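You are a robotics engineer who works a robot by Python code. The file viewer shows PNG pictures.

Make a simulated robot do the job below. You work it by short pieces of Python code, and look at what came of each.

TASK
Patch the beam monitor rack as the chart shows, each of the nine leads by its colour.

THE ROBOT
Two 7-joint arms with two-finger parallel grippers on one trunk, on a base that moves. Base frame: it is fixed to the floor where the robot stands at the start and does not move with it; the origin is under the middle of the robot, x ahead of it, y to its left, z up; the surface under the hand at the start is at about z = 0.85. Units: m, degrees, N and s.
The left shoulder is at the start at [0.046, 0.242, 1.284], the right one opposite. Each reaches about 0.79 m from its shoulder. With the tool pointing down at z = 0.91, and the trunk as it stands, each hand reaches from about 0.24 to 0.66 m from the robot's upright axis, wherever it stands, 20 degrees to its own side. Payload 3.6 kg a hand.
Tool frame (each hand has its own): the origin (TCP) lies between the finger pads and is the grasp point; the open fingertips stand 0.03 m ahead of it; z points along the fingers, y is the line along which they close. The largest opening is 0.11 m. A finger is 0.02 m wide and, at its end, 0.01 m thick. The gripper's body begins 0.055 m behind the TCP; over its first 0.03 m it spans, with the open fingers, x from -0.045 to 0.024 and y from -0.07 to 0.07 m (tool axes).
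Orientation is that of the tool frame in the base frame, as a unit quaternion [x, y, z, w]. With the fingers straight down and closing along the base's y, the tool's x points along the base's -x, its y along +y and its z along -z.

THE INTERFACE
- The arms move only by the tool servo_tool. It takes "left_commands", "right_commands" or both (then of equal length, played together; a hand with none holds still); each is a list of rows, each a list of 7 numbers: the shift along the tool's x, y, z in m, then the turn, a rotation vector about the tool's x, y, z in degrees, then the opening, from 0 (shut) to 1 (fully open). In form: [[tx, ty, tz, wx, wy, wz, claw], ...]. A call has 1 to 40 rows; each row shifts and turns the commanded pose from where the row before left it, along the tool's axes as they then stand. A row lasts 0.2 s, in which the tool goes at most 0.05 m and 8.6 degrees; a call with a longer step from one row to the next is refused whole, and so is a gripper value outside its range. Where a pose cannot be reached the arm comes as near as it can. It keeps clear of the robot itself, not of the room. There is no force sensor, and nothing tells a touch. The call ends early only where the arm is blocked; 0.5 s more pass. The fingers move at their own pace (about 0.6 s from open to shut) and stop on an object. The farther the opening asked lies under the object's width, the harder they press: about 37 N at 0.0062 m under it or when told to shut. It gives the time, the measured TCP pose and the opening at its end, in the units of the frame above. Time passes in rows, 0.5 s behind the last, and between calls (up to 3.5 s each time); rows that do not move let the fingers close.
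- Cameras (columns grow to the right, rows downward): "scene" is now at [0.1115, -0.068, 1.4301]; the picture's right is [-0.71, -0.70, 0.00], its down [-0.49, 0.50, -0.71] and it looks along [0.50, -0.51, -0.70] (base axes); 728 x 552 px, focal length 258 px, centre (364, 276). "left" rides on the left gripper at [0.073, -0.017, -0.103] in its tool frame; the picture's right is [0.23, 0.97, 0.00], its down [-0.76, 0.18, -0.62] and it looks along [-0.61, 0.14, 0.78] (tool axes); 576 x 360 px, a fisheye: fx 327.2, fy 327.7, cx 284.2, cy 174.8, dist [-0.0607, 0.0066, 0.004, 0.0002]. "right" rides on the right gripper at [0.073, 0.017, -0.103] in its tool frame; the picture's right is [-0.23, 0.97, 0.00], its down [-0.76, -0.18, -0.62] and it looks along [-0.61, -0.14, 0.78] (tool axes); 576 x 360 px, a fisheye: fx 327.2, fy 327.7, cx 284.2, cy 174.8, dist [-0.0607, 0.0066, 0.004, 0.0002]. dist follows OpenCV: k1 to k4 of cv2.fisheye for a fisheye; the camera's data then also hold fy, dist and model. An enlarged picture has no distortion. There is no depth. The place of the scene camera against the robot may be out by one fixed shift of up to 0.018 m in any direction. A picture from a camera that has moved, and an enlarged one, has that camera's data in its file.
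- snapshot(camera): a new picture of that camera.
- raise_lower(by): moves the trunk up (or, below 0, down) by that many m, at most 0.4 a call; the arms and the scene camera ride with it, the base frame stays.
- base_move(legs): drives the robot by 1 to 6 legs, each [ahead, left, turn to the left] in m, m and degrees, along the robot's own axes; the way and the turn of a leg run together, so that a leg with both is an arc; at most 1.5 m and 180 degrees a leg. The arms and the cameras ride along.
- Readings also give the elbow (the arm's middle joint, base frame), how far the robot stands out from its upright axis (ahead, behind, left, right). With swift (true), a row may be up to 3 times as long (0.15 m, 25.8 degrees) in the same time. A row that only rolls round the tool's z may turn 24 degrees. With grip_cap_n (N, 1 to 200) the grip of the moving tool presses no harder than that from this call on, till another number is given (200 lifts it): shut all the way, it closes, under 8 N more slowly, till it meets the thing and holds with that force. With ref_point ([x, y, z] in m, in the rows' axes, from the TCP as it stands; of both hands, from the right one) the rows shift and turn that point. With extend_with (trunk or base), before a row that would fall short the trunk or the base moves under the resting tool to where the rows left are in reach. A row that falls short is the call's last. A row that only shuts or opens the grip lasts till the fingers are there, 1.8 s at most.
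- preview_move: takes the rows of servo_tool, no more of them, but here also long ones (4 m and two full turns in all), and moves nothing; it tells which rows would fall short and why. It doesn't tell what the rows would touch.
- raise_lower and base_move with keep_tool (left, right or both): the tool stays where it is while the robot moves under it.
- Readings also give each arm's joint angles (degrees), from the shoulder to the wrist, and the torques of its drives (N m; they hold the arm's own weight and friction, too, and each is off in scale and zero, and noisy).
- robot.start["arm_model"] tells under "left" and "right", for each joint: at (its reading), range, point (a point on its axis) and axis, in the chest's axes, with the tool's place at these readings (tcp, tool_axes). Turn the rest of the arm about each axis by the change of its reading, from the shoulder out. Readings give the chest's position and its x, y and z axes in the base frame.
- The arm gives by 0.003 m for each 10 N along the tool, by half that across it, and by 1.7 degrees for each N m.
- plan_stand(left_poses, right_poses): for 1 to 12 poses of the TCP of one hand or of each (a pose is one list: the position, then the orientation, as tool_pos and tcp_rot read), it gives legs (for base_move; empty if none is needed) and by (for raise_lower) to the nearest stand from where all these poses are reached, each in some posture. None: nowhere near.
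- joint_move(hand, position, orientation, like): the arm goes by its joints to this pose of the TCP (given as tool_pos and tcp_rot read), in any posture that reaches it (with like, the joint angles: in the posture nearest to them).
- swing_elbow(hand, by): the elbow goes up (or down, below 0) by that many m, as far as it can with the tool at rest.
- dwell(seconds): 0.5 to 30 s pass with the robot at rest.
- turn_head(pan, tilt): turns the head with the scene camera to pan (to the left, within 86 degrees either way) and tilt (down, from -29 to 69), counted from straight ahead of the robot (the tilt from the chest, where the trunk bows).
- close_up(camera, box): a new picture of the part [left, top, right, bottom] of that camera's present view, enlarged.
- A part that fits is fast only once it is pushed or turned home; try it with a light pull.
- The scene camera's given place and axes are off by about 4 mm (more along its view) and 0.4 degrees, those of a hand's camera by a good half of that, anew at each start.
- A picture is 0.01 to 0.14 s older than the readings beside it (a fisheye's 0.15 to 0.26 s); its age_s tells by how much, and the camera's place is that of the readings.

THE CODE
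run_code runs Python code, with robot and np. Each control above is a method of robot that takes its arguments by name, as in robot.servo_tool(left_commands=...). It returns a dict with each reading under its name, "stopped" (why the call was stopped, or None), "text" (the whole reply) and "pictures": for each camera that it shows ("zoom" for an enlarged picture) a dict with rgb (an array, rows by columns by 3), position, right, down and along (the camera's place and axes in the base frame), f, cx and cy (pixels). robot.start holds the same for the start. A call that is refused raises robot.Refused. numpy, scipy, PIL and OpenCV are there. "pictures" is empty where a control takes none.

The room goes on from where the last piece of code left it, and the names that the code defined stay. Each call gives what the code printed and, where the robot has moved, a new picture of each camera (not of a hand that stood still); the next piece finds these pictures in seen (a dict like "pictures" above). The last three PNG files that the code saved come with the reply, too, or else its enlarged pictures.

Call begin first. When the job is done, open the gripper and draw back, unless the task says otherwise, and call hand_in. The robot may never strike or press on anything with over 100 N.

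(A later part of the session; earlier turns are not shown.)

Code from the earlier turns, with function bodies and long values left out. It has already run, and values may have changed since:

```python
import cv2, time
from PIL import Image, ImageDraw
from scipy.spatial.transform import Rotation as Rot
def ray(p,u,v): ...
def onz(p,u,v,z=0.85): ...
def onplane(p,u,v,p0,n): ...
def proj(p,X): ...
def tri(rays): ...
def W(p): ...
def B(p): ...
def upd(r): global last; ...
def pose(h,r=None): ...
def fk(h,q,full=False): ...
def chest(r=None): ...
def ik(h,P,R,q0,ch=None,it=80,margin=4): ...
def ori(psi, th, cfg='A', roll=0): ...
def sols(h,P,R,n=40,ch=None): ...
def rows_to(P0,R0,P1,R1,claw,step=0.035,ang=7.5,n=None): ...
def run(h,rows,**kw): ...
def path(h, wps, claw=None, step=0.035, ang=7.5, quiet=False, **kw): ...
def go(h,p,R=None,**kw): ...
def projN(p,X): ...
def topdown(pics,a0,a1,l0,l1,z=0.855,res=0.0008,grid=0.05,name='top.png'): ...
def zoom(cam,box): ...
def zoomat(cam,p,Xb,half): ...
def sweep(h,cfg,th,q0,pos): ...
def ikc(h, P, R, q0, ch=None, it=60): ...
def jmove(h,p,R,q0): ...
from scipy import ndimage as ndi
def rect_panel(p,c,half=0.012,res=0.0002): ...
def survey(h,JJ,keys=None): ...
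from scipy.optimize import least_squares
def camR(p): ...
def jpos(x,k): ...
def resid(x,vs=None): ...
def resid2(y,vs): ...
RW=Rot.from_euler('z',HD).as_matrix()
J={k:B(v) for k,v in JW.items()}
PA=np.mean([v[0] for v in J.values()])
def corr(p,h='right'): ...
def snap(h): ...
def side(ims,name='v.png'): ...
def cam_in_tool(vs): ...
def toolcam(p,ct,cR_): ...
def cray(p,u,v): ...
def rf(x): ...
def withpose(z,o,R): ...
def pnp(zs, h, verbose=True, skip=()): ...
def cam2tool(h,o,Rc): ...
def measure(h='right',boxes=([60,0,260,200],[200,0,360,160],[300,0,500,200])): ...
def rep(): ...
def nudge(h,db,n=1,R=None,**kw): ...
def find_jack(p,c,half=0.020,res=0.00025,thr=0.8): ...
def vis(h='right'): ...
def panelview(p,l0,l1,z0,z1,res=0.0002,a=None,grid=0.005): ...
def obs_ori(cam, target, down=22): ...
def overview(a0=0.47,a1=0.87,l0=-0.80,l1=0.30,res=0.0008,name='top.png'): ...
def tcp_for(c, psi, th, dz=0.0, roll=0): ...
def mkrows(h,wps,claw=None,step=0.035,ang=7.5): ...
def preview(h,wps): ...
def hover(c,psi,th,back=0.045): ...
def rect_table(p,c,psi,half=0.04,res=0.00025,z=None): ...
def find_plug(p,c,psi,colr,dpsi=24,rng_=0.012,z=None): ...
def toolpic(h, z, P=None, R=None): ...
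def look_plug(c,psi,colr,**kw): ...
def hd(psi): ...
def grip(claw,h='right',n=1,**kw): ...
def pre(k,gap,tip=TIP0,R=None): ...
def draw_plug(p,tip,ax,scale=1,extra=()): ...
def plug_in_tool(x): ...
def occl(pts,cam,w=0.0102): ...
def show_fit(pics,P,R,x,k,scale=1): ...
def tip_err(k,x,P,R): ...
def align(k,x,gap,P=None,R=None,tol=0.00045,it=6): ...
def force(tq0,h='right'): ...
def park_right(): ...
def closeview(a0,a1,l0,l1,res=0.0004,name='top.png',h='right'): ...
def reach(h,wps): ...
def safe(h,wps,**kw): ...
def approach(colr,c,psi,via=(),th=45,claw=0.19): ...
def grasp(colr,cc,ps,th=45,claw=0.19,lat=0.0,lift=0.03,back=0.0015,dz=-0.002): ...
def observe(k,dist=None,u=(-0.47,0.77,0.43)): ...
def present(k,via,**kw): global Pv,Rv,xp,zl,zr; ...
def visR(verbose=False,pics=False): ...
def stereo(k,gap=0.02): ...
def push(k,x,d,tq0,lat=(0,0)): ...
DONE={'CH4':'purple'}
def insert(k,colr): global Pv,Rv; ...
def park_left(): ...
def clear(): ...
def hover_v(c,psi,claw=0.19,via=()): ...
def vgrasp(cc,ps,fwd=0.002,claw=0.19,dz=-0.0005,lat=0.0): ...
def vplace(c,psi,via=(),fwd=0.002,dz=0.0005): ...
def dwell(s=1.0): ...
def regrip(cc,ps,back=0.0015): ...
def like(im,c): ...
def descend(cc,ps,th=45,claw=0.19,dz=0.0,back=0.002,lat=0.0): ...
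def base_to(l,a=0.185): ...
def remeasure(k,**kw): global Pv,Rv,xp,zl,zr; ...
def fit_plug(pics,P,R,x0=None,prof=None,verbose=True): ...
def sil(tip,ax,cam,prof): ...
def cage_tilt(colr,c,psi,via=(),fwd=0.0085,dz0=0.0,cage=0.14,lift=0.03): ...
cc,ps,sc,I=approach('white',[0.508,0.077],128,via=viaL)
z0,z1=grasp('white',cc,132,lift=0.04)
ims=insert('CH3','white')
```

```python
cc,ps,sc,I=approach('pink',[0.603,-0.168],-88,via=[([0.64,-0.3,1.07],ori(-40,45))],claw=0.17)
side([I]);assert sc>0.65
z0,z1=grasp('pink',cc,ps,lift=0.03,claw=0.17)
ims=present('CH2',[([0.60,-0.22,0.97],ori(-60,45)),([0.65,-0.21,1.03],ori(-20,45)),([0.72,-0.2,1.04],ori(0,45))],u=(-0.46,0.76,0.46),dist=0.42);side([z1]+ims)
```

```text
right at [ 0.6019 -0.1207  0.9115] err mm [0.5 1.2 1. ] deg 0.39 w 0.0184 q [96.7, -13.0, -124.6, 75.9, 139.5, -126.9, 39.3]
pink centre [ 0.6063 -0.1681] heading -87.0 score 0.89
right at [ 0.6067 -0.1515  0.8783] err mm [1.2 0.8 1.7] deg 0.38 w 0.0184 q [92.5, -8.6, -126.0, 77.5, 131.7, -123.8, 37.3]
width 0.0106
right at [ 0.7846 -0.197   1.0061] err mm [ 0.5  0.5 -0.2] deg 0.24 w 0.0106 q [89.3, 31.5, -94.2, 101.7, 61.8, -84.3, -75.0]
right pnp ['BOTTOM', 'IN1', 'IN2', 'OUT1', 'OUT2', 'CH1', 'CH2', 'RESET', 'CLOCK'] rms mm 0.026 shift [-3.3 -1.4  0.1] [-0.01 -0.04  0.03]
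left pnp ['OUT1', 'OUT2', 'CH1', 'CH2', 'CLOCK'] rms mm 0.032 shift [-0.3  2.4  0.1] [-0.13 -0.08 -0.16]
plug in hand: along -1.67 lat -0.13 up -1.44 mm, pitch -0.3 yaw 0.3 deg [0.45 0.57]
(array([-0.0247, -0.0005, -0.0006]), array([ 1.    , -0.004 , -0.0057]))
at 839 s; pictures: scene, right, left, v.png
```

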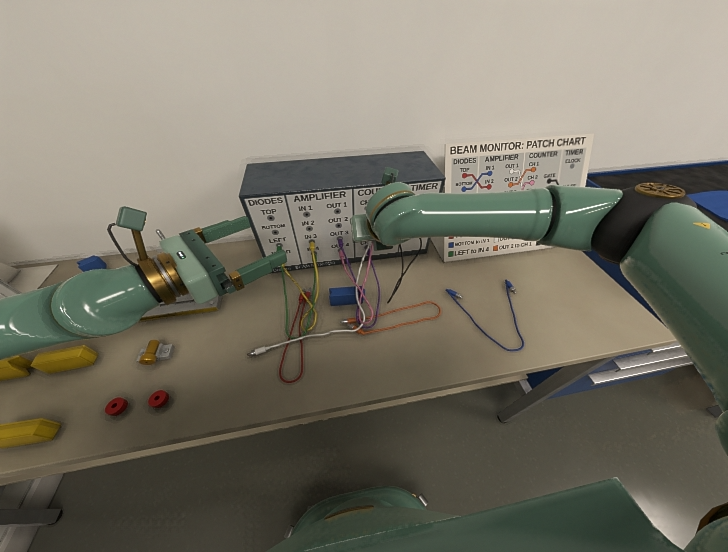

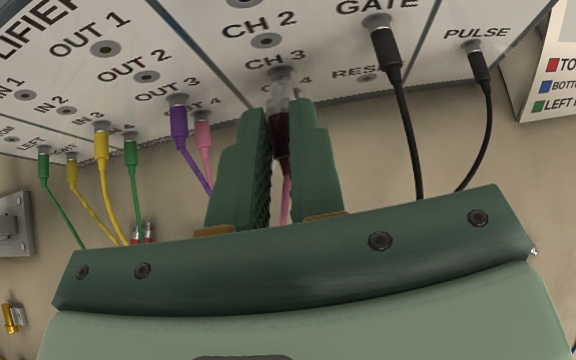

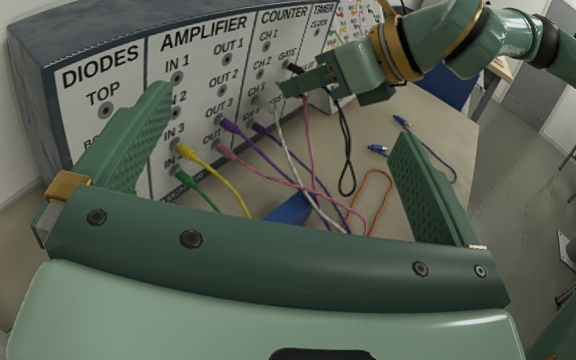

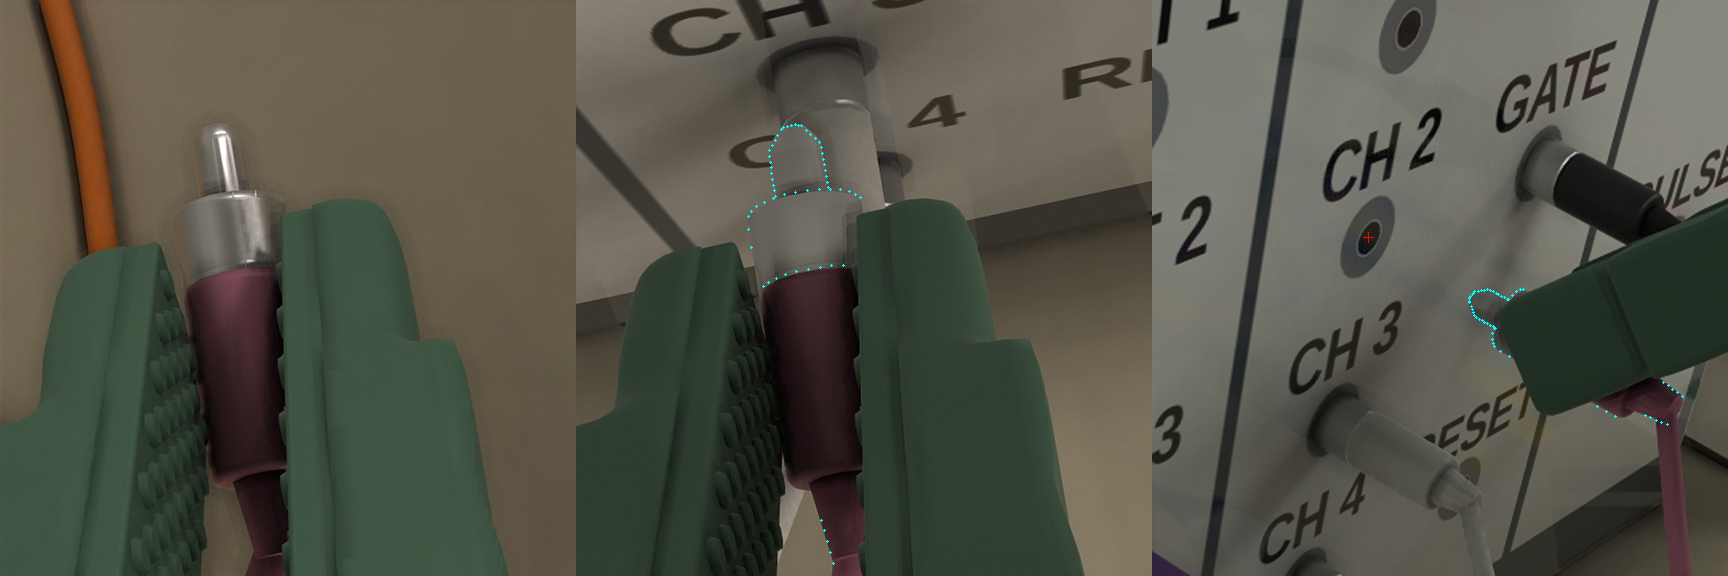

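```python
ims=insert('CH2','pink');side(ims[1:],'w.png')
park_left()
RES=0.00025;OL=np.arange(0.075,-0.375,-RES);OZ=np.arange(1.085,0.96,-RES)
ortho=np.zeros((len(OZ),len(OL),3),np.uint8);oq=np.zeros((len(OZ),len(OL)))
LLo,ZZo=np.meshgrid(OL,OZ);Xo=np.stack([np.full_like(LLo,PA),LLo,ZZo],-1)@RW.T
for l in (-0.21,-0.10,0.0):
    safe('right',[([0.735,l,1.085],ori(0,95))],claw=1.0,quiet=True);dwell(0.9)
    zs=[corr(zoom('right',b)) for b in ([20,0,220,200],[130,0,330,200],[240,0,440,200],[350,0,550,200])]
    o,Rc,ks=pnp(zs,'right')
    for z in zs:
        z=withpose(z,o,Rc);uv=projN(z,Xo).astype(np.float32)
        im=cv2.remap(np.ascontiguousarray(z['rgb']),uv[...,0],uv[...,1],cv2.INTER_CUBIC)
        hsv=cv2.cvtColor(im,cv2.COLOR_RGB2HSV);gr=ndi.binary_dilation(ndi.binary_opening((hsv[...,0]>40)&(hsv[...,0]<85)&(hsv[...,1]>60)&(hsv[...,2]>35),iterations=4),iterations=10)
        q=((uv[...,0]>3)&(uv[...,0]<572)&(uv[...,1]>3)&(uv[...,1]<572)&~gr)/np.linalg.norm(Xo-o,axis=-1)
        m=q>oq*1.0001;ortho[m]=im[m];oq[m]=q[m]
Image.fromarray(ortho).save('ortho.png')
```

```text
tip mm [-24.68  -0.54  -0.63] axis l,z deg [-0.2 -0.3]
  tip mm [-8.29  0.58  0.38] axis l,z deg [-0.2 -0.3]
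  tip mm [-8.29  0.58  0.38] axis l,z deg [-0.2 -0.3]
  tip mm [-3.6   0.   -0.48] axis l,z deg [-0.2 -0.3]
  push 5.6 -> tip [ 1.6 -0.1 -0.5] F [ 2.4  0.7 -0.9]
  push 4.0 -> tip [ 3.5 -0.1 -0.5] F [5.7 1.2 0.4]
  push 3.0 -> tip [ 4.9 -0.1 -0.5] F [9.7 1.7 0.5]
  push 3.0 -> tip [ 8.3 -0.1 -0.5] F [7.6 0.8 1.1]
  push 3.0 -> tip [ 9.5 -0.1 -0.6] F [13.7  2.  -0.5]
  push 2.5 -> tip [ 9.5 -0.1 -0.6] F [17.7  2.3  1.3]
  push -8.9 -> tip [ 9.6 -0.1 -0.5] F [-0.5  2.7  0.9]
  push -1.3 -> tip [ 9.5 -0.1 -0.5] F [-2.4  1.8  0.6]
  push -1.0 -> tip [ 9.6 -0.1 -0.5] F [-2.5  1.7  0.7]
width 0.0206
right pnp ['TOP', 'OUT1', 'CH1'] rms mm 0.016 shift [-2.2 -0.6 -0.8] [-0.18  0.01  0.13]
right pnp ['BOTTOM', 'IN1', 'OUT1', 'OUT2', 'CLOCK'] rms mm 0.023 shift [-1.8  0.9 -1.1] [-0.15  0.07  0.02]
right pnp ['TOP', 'BOTTOM', 'IN1', 'IN2', 'CH1', 'RESET'] rms mm 0.018 shift [-2.   1.6 -1.1] [0.11 0.   0.14]
at 870 s; pictures: scene, right, left, w.png, ortho.png
```

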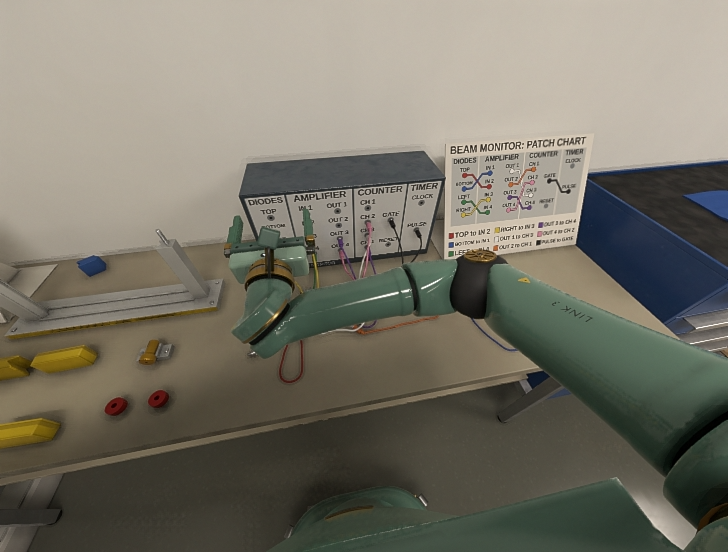

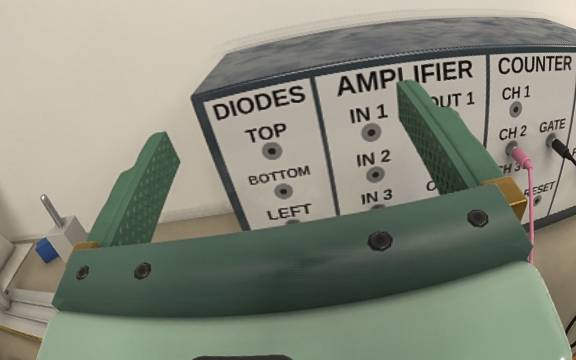

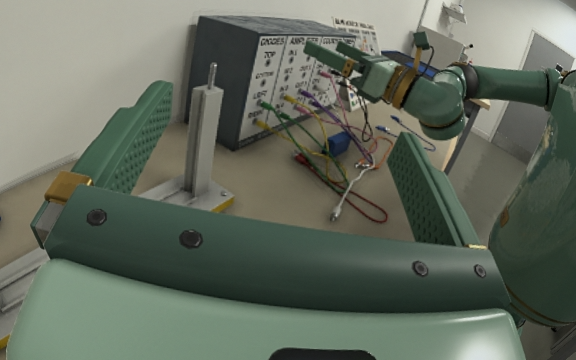

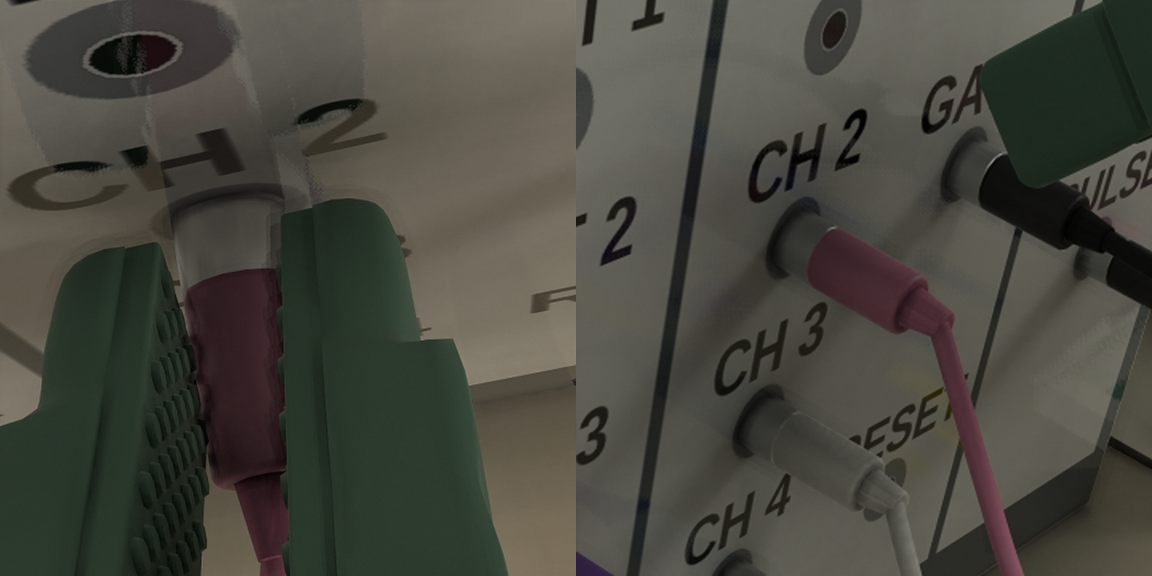

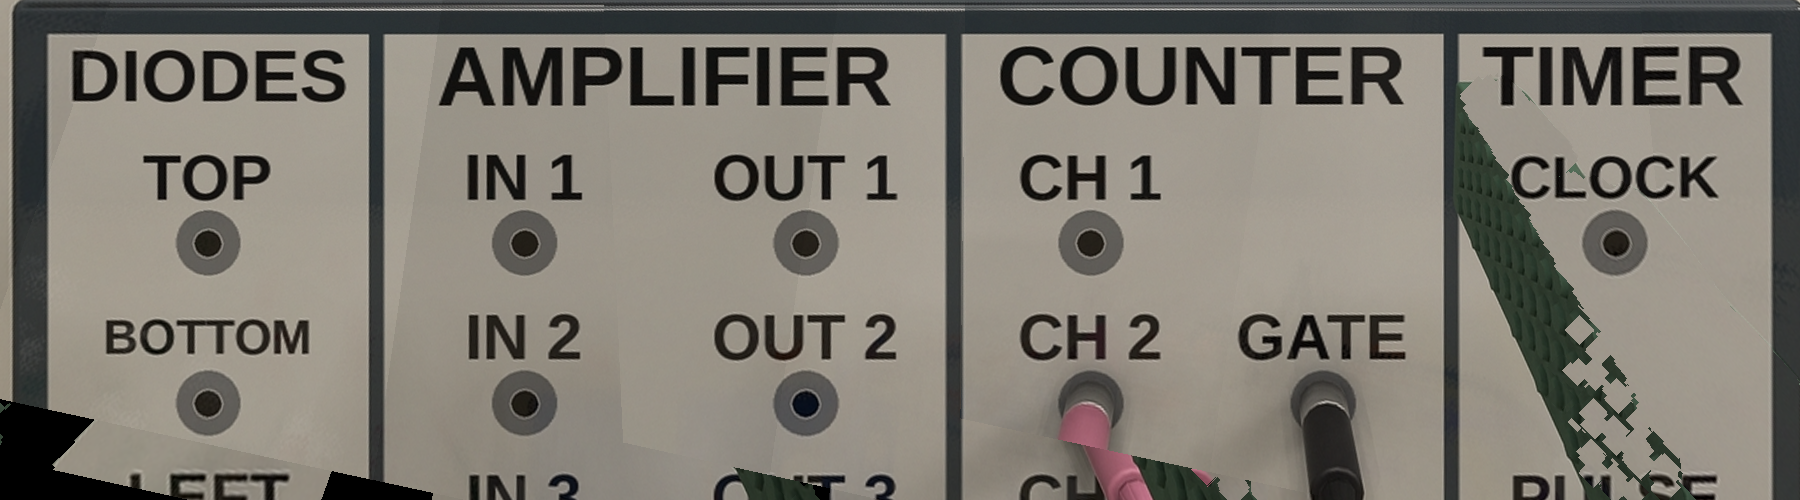

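```python
OG=ortho.astype(np.float32).mean(2)
LMS=[(x,76) for x in (130,210,290,490,600,720,840,1050,1150,1260,1360,1680)]+[(x,176) for x in (207,524,770,860,1060,1120,1665)]+[(x,335) for x in (160,260,524,770,860,1090,1320)]
def find_lm(p,x,y,srch=44):
    c=np.array([PA,OL[x],OZ[y]]);H,Wd=p['rgb'].shape[:2];u,v=projN(p,W(c))
    if not(0<u<Wd and 0<v<H): return None
    hx,hy=44,30;T=ndi.gaussian_filter(OG[y-hy:y+hy+1,x-hx:x+hx+1],1.0)
    LL,ZZ=np.meshgrid(c[1]-np.arange(-hx-srch,hx+srch+1)*RES,c[2]-np.arange(-hy-srch,hy+srch+1)*RES)
    uv=projN(p,np.stack([np.full_like(LL,PA),LL,ZZ],-1)@RW.T).astype(np.float32)
    G=cv2.remap(np.ascontiguousarray(p['rgb']),uv[...,0],uv[...,1],cv2.INTER_CUBIC).astype(np.float32).mean(2)
    M=cv2.matchTemplate(ndi.gaussian_filter(G,0.8),T,cv2.TM_CCOEFF_NORMED);i,j=np.unravel_index(M.argmax(),M.shape)
    if M[i,j]<0.85 or not(0<i<2*srch and 0<j<2*srch): return None
    di=0.5*(M[i-1,j]-M[i+1,j])/(M[i-1,j]-2*M[i,j]+M[i+1,j]);dj=0.5*(M[i,j-1]-M[i,j+1])/(M[i,j-1]-2*M[i,j]+M[i,j+1])
    return np.array([PA,c[1]-(j+dj-srch)*RES,c[2]-(i+di-srch)*RES]),float(M[i,j]),c
def pnp(zs,h,verbose=True,skip=()):
    o=zs[0]['position'];Rc=camR(zs[0]);obs=[]
    for k,c in J.items():
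        if k in skip or k in DONE: continue
        fs=[(f[2]*z['f'],f[0]) for z in zs for f in [find_jack(z,c)] if f]
        if fs: obs.append((k,c,max(fs,key=lambda t:t[0])[1],0.00007))
    for x,y in LMS:
        fs=[(f[1],f[0],f[2]) for z in zs for f in [find_lm(z,x,y)] if f]
        if fs: b=max(fs,key=lambda t:t[0]);obs.append(('lm',b[2],b[1],0.00012))
    ds=[Rc.T@(W(m)-o)/np.linalg.norm(W(m)-o) for _,_,m,_ in obs]
    def f(x):
        R2=Rc@Rot.from_rotvec(x[3:]).as_matrix();out=[]
        for (k,c,m,sg),d in zip(obs,ds):
            e=R2.T@(W(c)-o-x[:3]);out+=list((e-d*(e@d))/sg)
        return np.r_[out,x[:3]/0.002,x[3:]/0.006]
    s=least_squares(f,np.zeros(6),loss='soft_l1',x_scale=1e-3)
    s=least_squares(f,s.x,loss='cauchy',x_scale=1e-3)
    if verbose: print(h,'pnp',[k for k,*_ in obs if k!='lm'],'+',sum(k=='lm' for k,*_ in obs),'lm; rms %.2f max %.1f'%(np.sqrt((s.fun[:-6]**2).mean()),np.abs(s.fun[:-6]).max()),'shift',(B(s.x[:3])*1e3).round(1))
    return o+s.x[:3],Rc@Rot.from_rotvec(s.x[3:]).as_matrix(),[k for k,*_ in obs]
print(DONE)
safe('right',[([0.72,-0.03,1.08],ori(0,45)),pre('IN1',0.02)],claw=0.11,quiet=True);dwell(0.9)
t=time.time();print(B(visR(True)[0]),time.time()-t)
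L_=LMS;LMS=[];print(B(visR(True)[0]));LMS=L_
clear();overview(l0=-0.6,l1=0.3,res=0.0007)
```

```text
{'CH4': 'purple', 'RIGHT': 'yellow', 'IN4': 'green', 'LEFT': 'green', 'IN3': 'yellow', 'PULSE': 'black', 'GATE': 'black', 'OUT4': 'pink', 'OUT3': 'purple', 'CH3': 'white', 'CH2': 'pink'}
right pnp ['TOP', 'BOTTOM', 'IN1', 'IN2', 'OUT1', 'OUT2', 'CH1'] + 19 lm; rms 0.82 max 2.9 shift [-3.2  1.4 -0.5]
[ 0.7857 -0.0539  1.0478] 10.190863370895386
right pnp ['TOP', 'BOTTOM', 'IN1', 'IN2', 'OUT1', 'OUT2', 'CH1'] + 0 lm; rms 0.38 max 1.3 shift [-2.4  1.3 -0.1]
[ 0.7861 -0.0539  1.048 ]
at 878 s; pictures: scene, right, left, top.png
```

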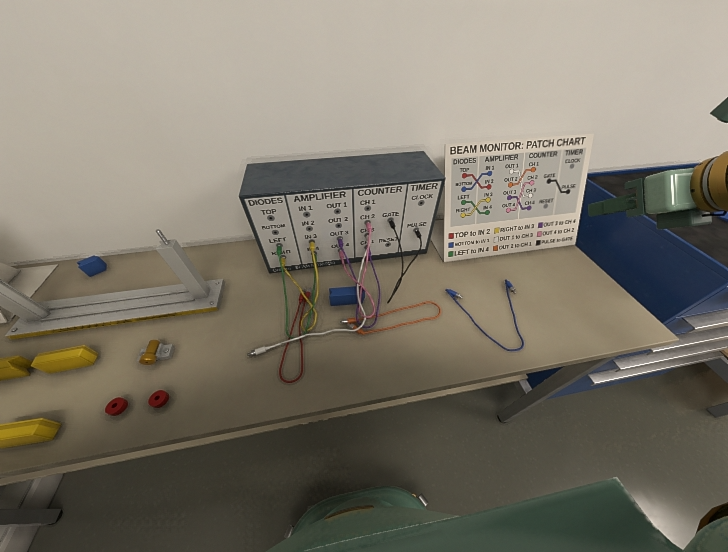

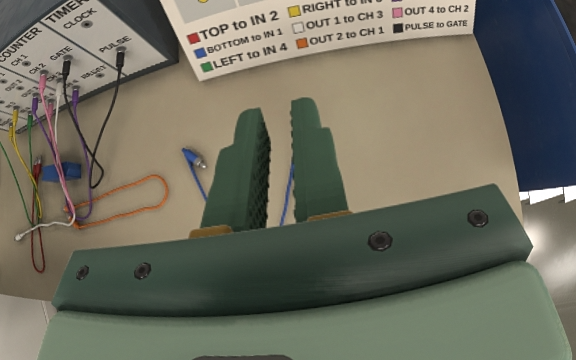

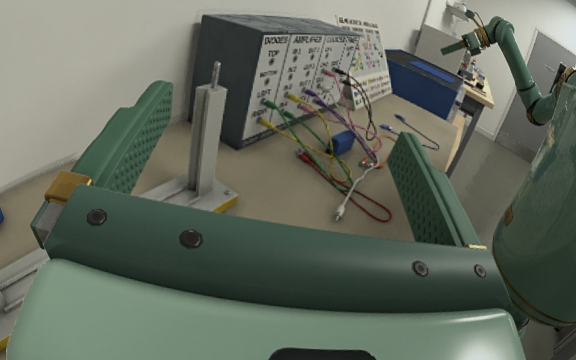

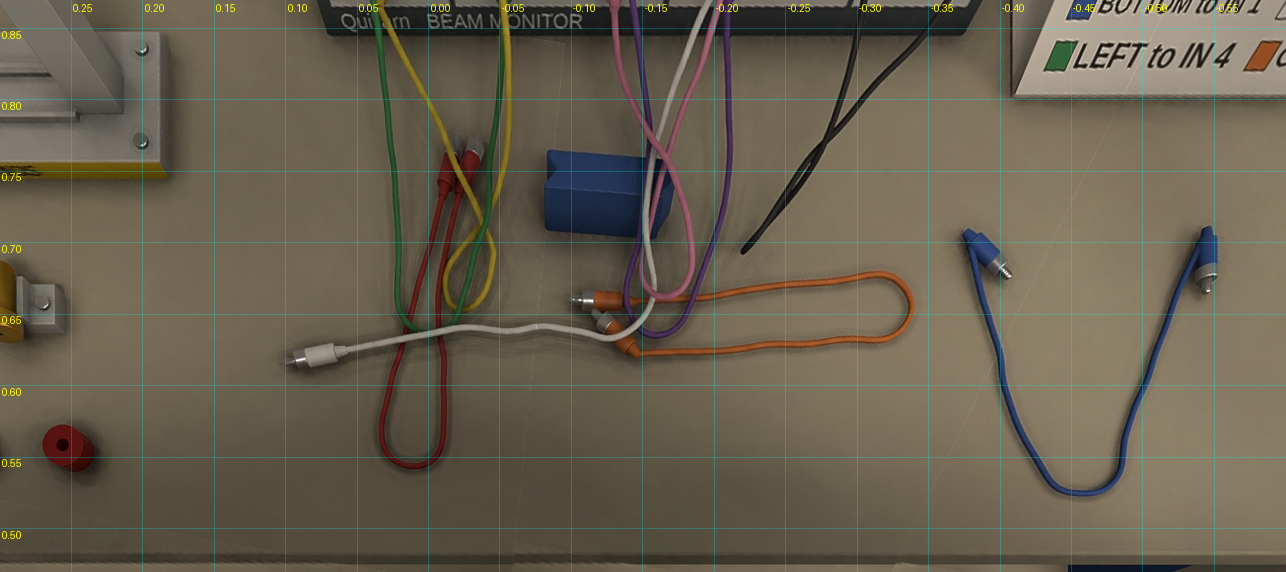

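```python
safe('right',[([0.62,-0.42,1.08],ori(-60,15)),([0.64,-0.35,1.0],ori(-130,0)),([0.675,-0.337,0.92],ori(-180,0))],claw=0.19);dwell(0.6)
def find_cord(c,psi,colr,z=0.8525,half=0.02):
    p=toolpic('right',snap('right'));zz=toolpic('right',zoomat('right',p,[c[0],c[1],z],75))
    im,g=rect_table(zz,c,psi,half=half,z=z);L=like(im,colr);m=len(g)//2
    prof=L[m-16:m+17].mean(0);j=np.convolve(prof,np.ones(16)/16,'same');k=j.argmax();v=-g[k]
    print('cord offset mm %.1f score %.2f'%(v*1e3,j[k]));return np.array(c)+hd(psi+90)*v,j[k],im
c,sc,im=find_cord([0.657,-0.337],-180,'orange');side([im]);assert sc>0.5
P,R=tcp_for(c,-180,0,dz=-0.001)
safe('right',[(P+[0,0,0.015],R)],step=0.02,quiet=True);safe('right',[(P,R)],step=0.005);dwell(0.5)
r=grip(0.0);assert 0.0015<r['right_width']<0.005
safe('right',[(P+[0,0,0.035],R),([0.63,-0.42,0.92],R),([0.56,-0.475,0.93],ori(-200,0))],step=0.01);dwell(0.8)
overview(l0=-0.6,l1=0.15,res=0.0007)
```

```text
right at [ 0.6742 -0.3363  0.9188] err mm [-0.8  0.7 -1.2] deg 0.42 w 0.0205 q [-60.4, 146.4, 34.8, 97.7, 123.7, -55.7, 61.3]
cord offset mm 2.5 score 0.95
right at [ 0.6581 -0.34    0.8803] err mm [ 1.1 -0.5  0.8] deg 0.31 w 0.0206 q [-64.5, 146.4, 33.1, 99.5, 115.2, -49.7, 64.7]
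width 0.003
right at [ 0.5601 -0.4731  0.929 ] err mm [ 0.1  1.9 -1. ] deg 0.36 w 0.003 q [-38.5, 116.2, 13.3, 117.5, 107.6, -59.3, 75.7]
at 895 s; pictures: scene, right, v.png, top.png
```

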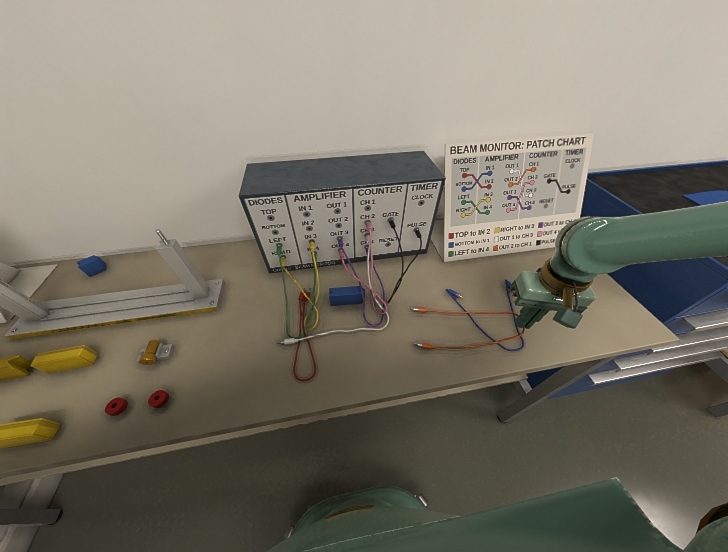

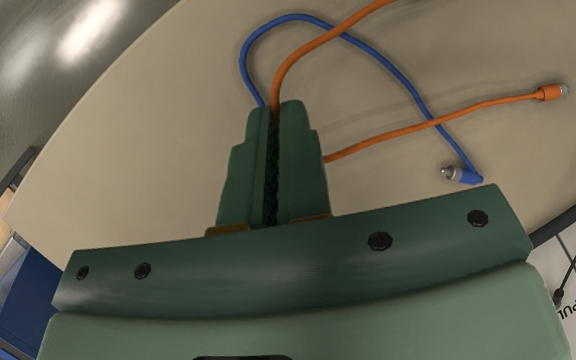

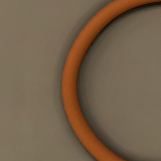

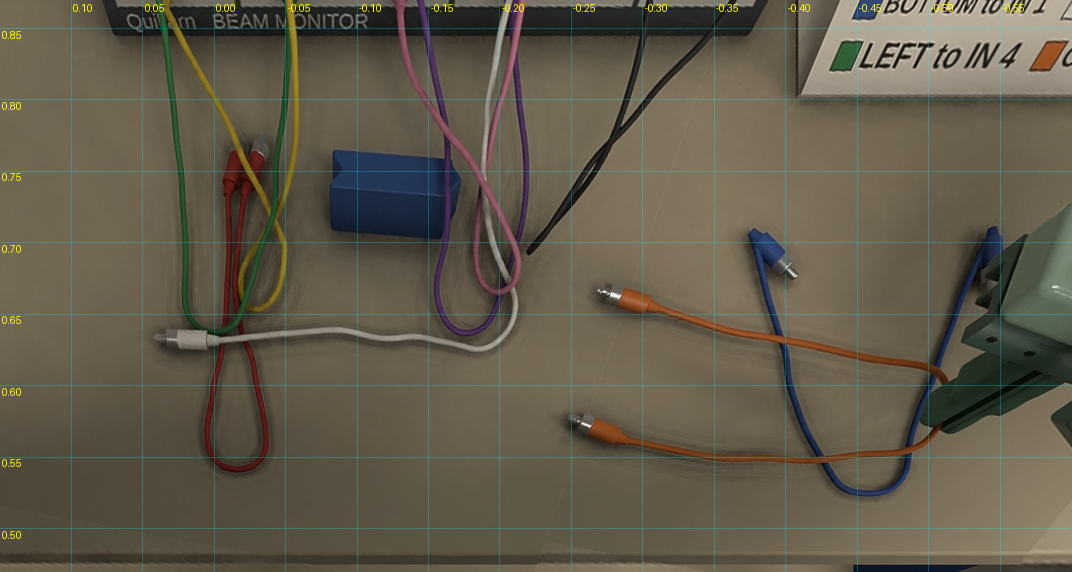

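```python
R=ori(-200,0)
safe('right',[([0.555,-0.49,0.89],R)],step=0.01);grip(0.2)
safe('right',[([0.56,-0.49,1.0],R),([0.62,-0.45,1.12],ori(-180,0))])
r=jmove('right',[0.66,-0.42,1.14],ori(0,45),[90,70,-95,115,70,-70,-100]);dwell(0.5)
park_right();dwell(0.5);overview(l0=-0.6,l1=0.15,res=0.0007)
```

```text
right at [ 0.5561 -0.4922  0.8892] err mm [ 1.1 -2.2 -0.8] deg 0.39 w 0.003 q [-46.3, 115.8, 14.1, 113.2, 103.3, -54.0, 72.6]
width 0.0221
right at [ 0.6189 -0.4497  1.121 ] err mm [-1.1  0.3  1. ] deg 0.22 w 0.0221 q [-20.0, 127.4, 22.7, 107.3, 145.0, -86.5, 53.3]
like [  95.   81.  -76.  132.   88.  -84. -102.] 0.0000
right [ 0.6599 -0.4198  1.1396] [85.9, 80.5, -66.9, 131.4, 86.8, -85.1, -102.3]
right at [ 0.6199 -0.5519  1.1411] err mm [-0.1 -1.9  1.1] deg 0.45 w 0.0221 q [81.9, 102.9, -67.0, 123.3, 95.6, -62.7, -136.6]
at 906 s; pictures: scene, right, top.png
```

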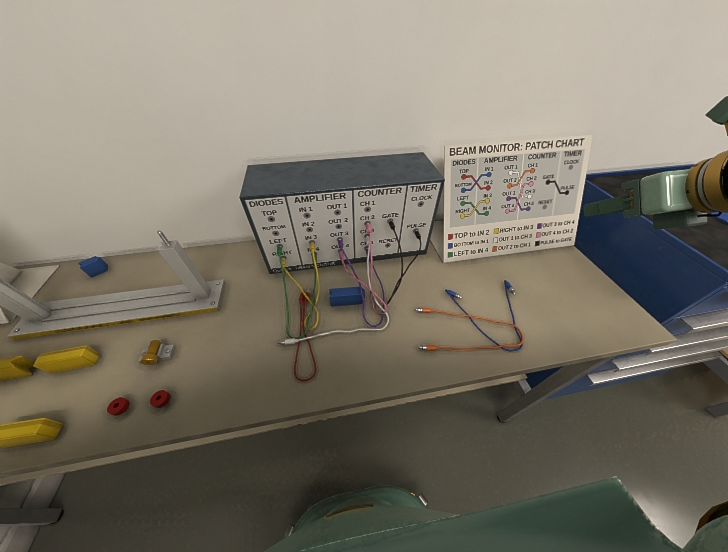

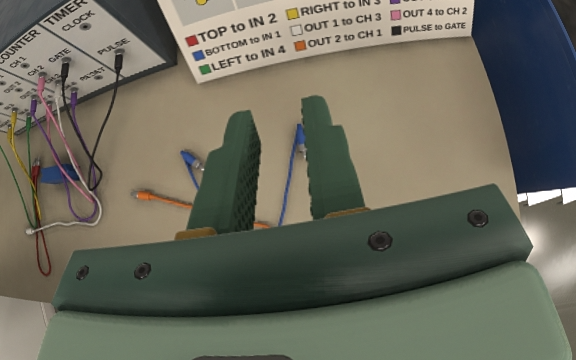

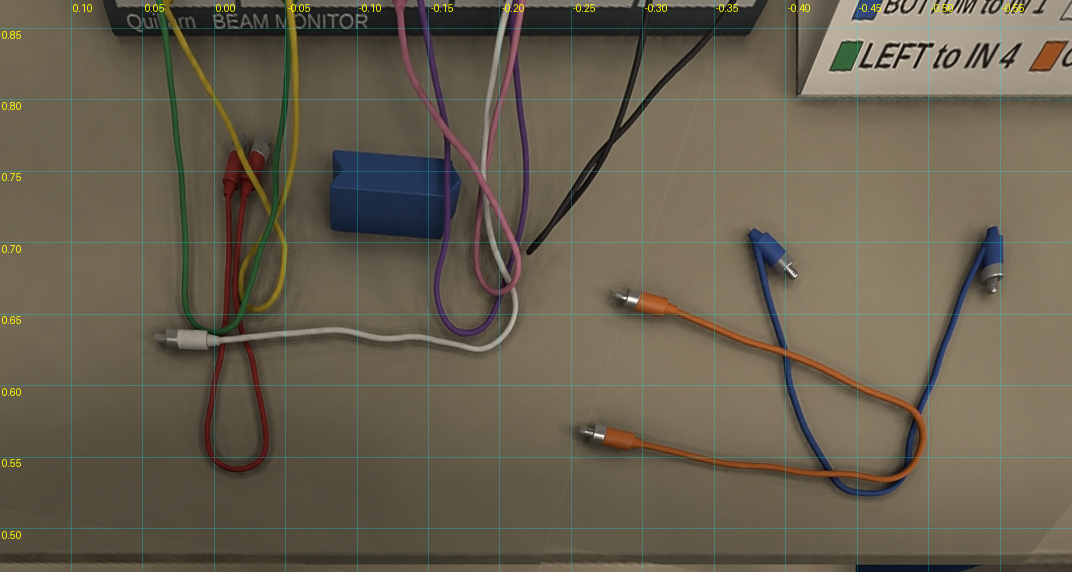

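```python
cc,ps,sc,I=approach('orange',[0.657,-0.307],75,via=[([0.69,-0.36,1.06],ori(0,62)),([0.68,-0.36,1.03],ori(45,70))])
side([I]);assert sc>0.65
z0,z1=grasp('orange',cc,ps,lift=0.04)
ims=present('OUT2',[([0.66,-0.30,1.01],ori(50,62)),([0.69,-0.22,1.06],ori(0,55)),([0.72,-0.135,1.06],ori(0,45))],u=(-0.46,0.76,0.46),dist=0.42);side([z1]+ims)
```

```text
right at [ 0.6438 -0.35    0.9086] err mm [-1.3  1.5 -1.9] deg 0.10 w 0.021 q [103.6, 63.6, -133.0, 99.6, -40.7, 35.5, -97.7]
orange centre [ 0.6585 -0.3043] heading 74.0 score 0.91
right at [ 0.6519 -0.3196  0.8794] err mm [-2.2 -0.2  2.8] deg 0.12 w 0.021 q [93.9, 58.5, -126.6, 96.7, -40.6, 29.6, -94.3]
width 0.0109
right at [ 0.7836 -0.1273  1.007 ] err mm [-0.6 -1.   0.7] deg 0.38 w 0.0109 q [104.0, 16.1, -113.4, 94.8, 67.8, -76.3, -62.0]
right pnp ['TOP', 'BOTTOM', 'IN1', 'IN2', 'OUT1', 'OUT2', 'CH1', 'RESET'] + 14 lm; rms 0.82 max 2.8 shift [-2.4  0.3  0.1]
left pnp ['IN1', 'IN2', 'OUT1', 'OUT2', 'CH1'] + 20 lm; rms 0.90 max 4.0 shift [-0.7  3.4  1.2]
plug in hand: along 0.78 lat -0.09 up -1.65 mm, pitch 0.9 yaw -0.4 deg [0.61 0.59]
(array([-0.0229,  0.0001,  0.0013]), array([0.9998, 0.0036, 0.0194]))
at 931 s; pictures: scene, right, left, v.png
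```

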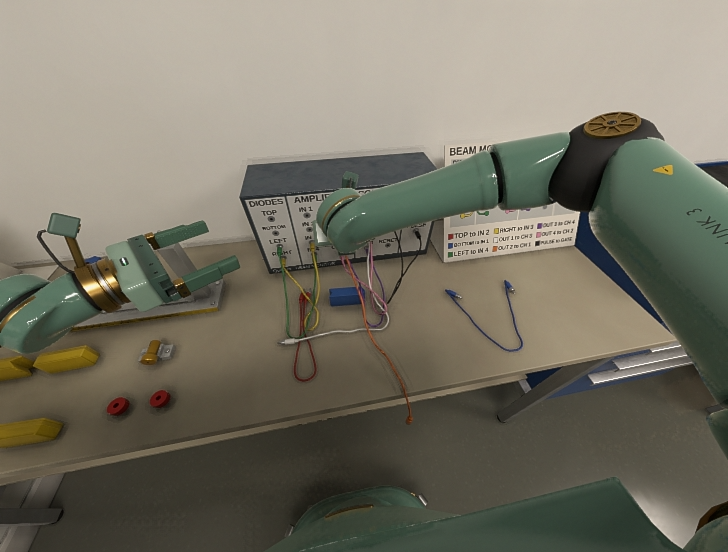

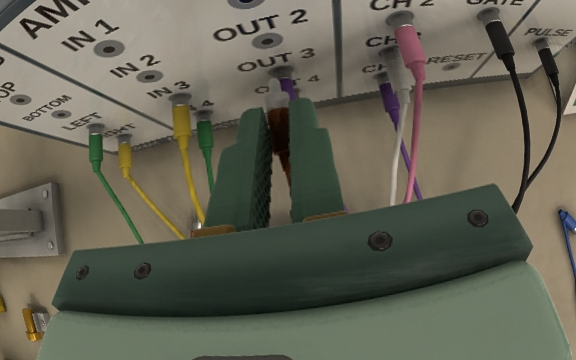

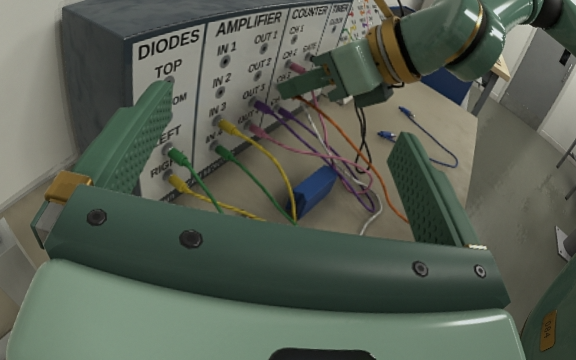

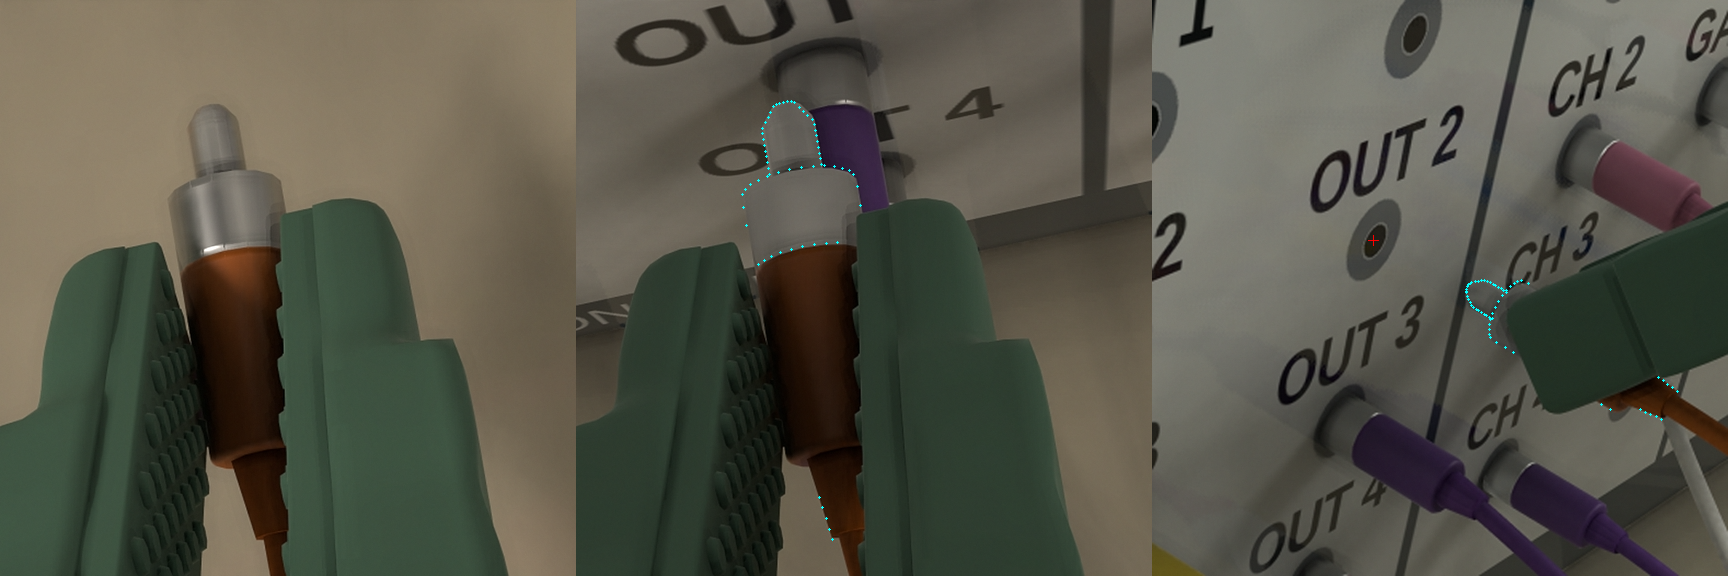

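```python
ims=insert('OUT2','orange');side(ims[1:])
clear();overview(a0=0.42,l0=-0.6,l1=0.15,res=0.0007)
```

```text
tip mm [-22.9    0.05   1.27] axis l,z deg [0.2 1.1]
  tip mm [-7.8   0.73 -0.16] axis l,z deg [ 0.1 -0. ]
  tip mm [-7.8   0.73 -0.16] axis l,z deg [ 0.1 -0. ]
  tip mm [-3.66  0.27  0.57] axis l,z deg [ 0.1 -0. ]
  tip mm [-3.03  0.05 -0.27] axis l,z deg [ 0.1 -0. ]
  push 5.0 -> tip [ 1.1 -0.2 -0.9] F [ 2.1 -0.7  0.1]
  push 4.0 -> tip [ 3.5 -0.1 -0.9] F [ 6.6 -0.1 -0.7]
  push 3.0 -> tip [ 4.6 -0.1 -0.9] F [9.4 1.6 1.2]
  push 3.0 -> tip [ 8.3 -0.1 -0.8] F [8.1 0.3 1.3]
  push 3.0 -> tip [ 9.2 -0.  -0.8] F [11.4  2.4  0.8]
  push 2.5 -> tip [ 9.3  0.  -0.8] F [16.8  2.4  1.5]
  push -8.4 -> tip [ 9.2  0.  -0.8] F [1.3 0.1 1.7]
  push -2.2 -> tip [ 9.2  0.  -0.7] F [-3.  -1.6  1.1]
width 0.0208
at 966 s; pictures: scene, right, left, v.png, top.png
```

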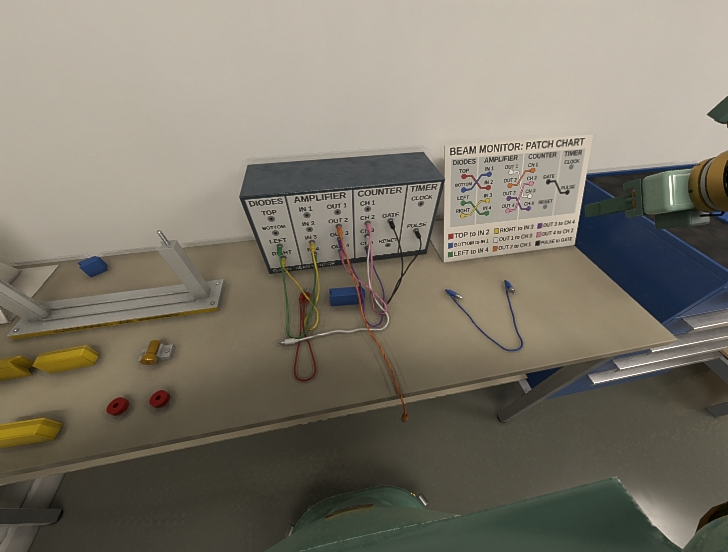

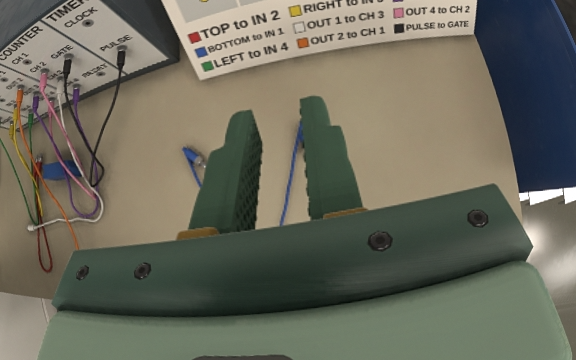

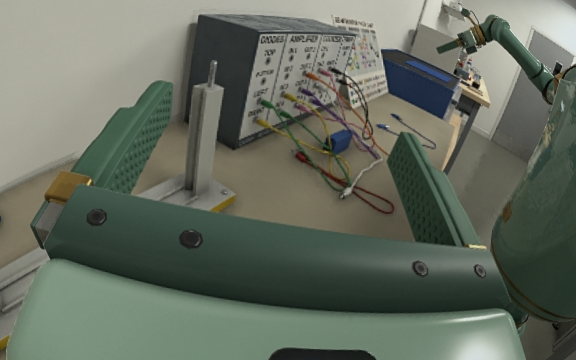

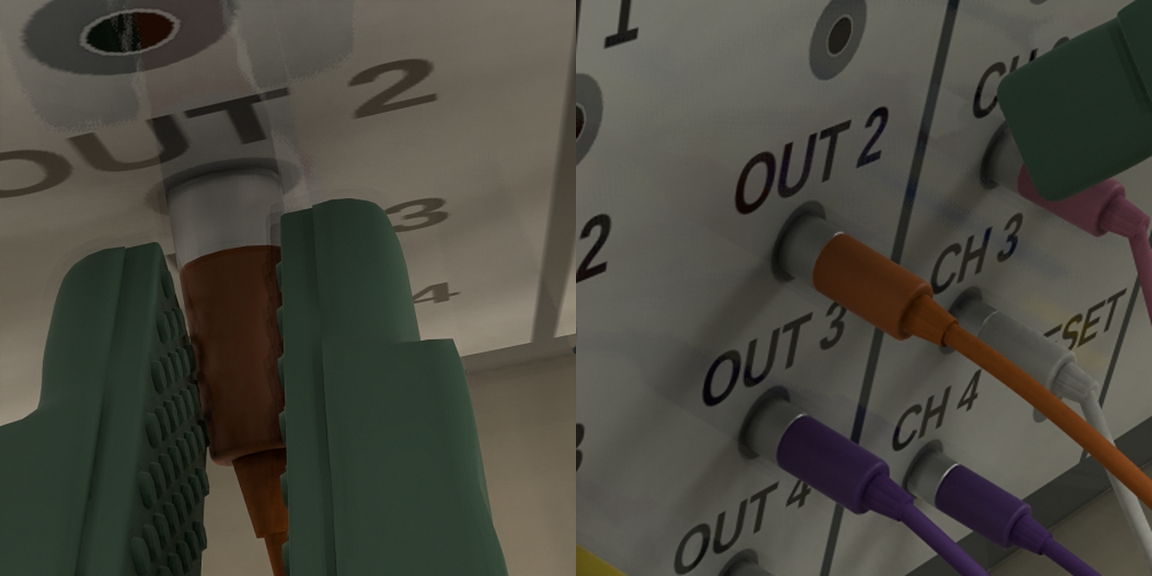

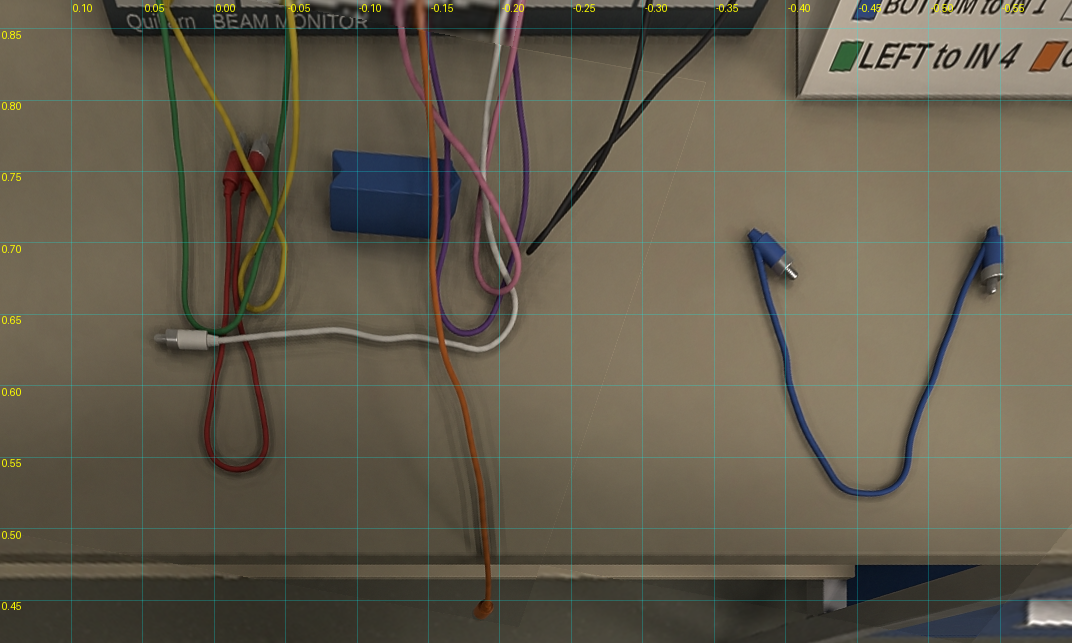

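```python
_pnp_src=None
safe('right',[([0.62,-0.36,1.08],ori(-60,15)),([0.57,-0.24,1.0],ori(-130,0)),([0.548,-0.184,0.925],ori(-180,0))],claw=0.25);dwell(0.6)
c,sc,im=find_cord([0.525,-0.185],-180,'orange',z=0.856);side([im,zoom('right',[180,0,380,200])]);assert sc>0.5
P,R=tcp_for(c,-180,0,dz=-0.0005)
safe('right',[(P+[0,0,0.025],R)],step=0.02,quiet=True);safe('right',[(P,R)],step=0.005);dwell(0.5)
r=grip(0.0);assert 0.0015<r['right_width']<0.005
safe('right',[(P+[0,0,0.06],R),([0.56,-0.25,1.0],ori(-160,0))],step=0.01);dwell(1.5)
s=corr(snap('scene'),'scene');side([im,zoomat('scene',s,[0.55,-0.25,0.9],100),zoomat('left',corr(snap('left'),'left'),[0.55,-0.25,0.93],50)])
```

```text
right at [ 0.5505 -0.1833  0.9243] err mm [ 2.5  0.7 -0.7] deg 0.50 w 0.0275 q [112.4, 21.9, -130.4, 120.4, 102.9, -62.0, 110.8]
cord offset mm -0.0 score 0.97
right at [ 0.5254 -0.1845  0.8814] err mm [0.4 0.5 1.4] deg 0.23 w 0.0275 q [103.8, 23.1, -129.2, 122.7, 92.1, -65.7, 119.4]
width 0.0025
right at [ 0.5588 -0.2487  0.9987] err mm [-1.2  1.3 -1.3] deg 0.53 w 0.0025 q [120.8, 40.2, -124.0, 127.1, 116.8, -77.0, 81.2]
at 983 s; pictures: scene, right, v.png
```

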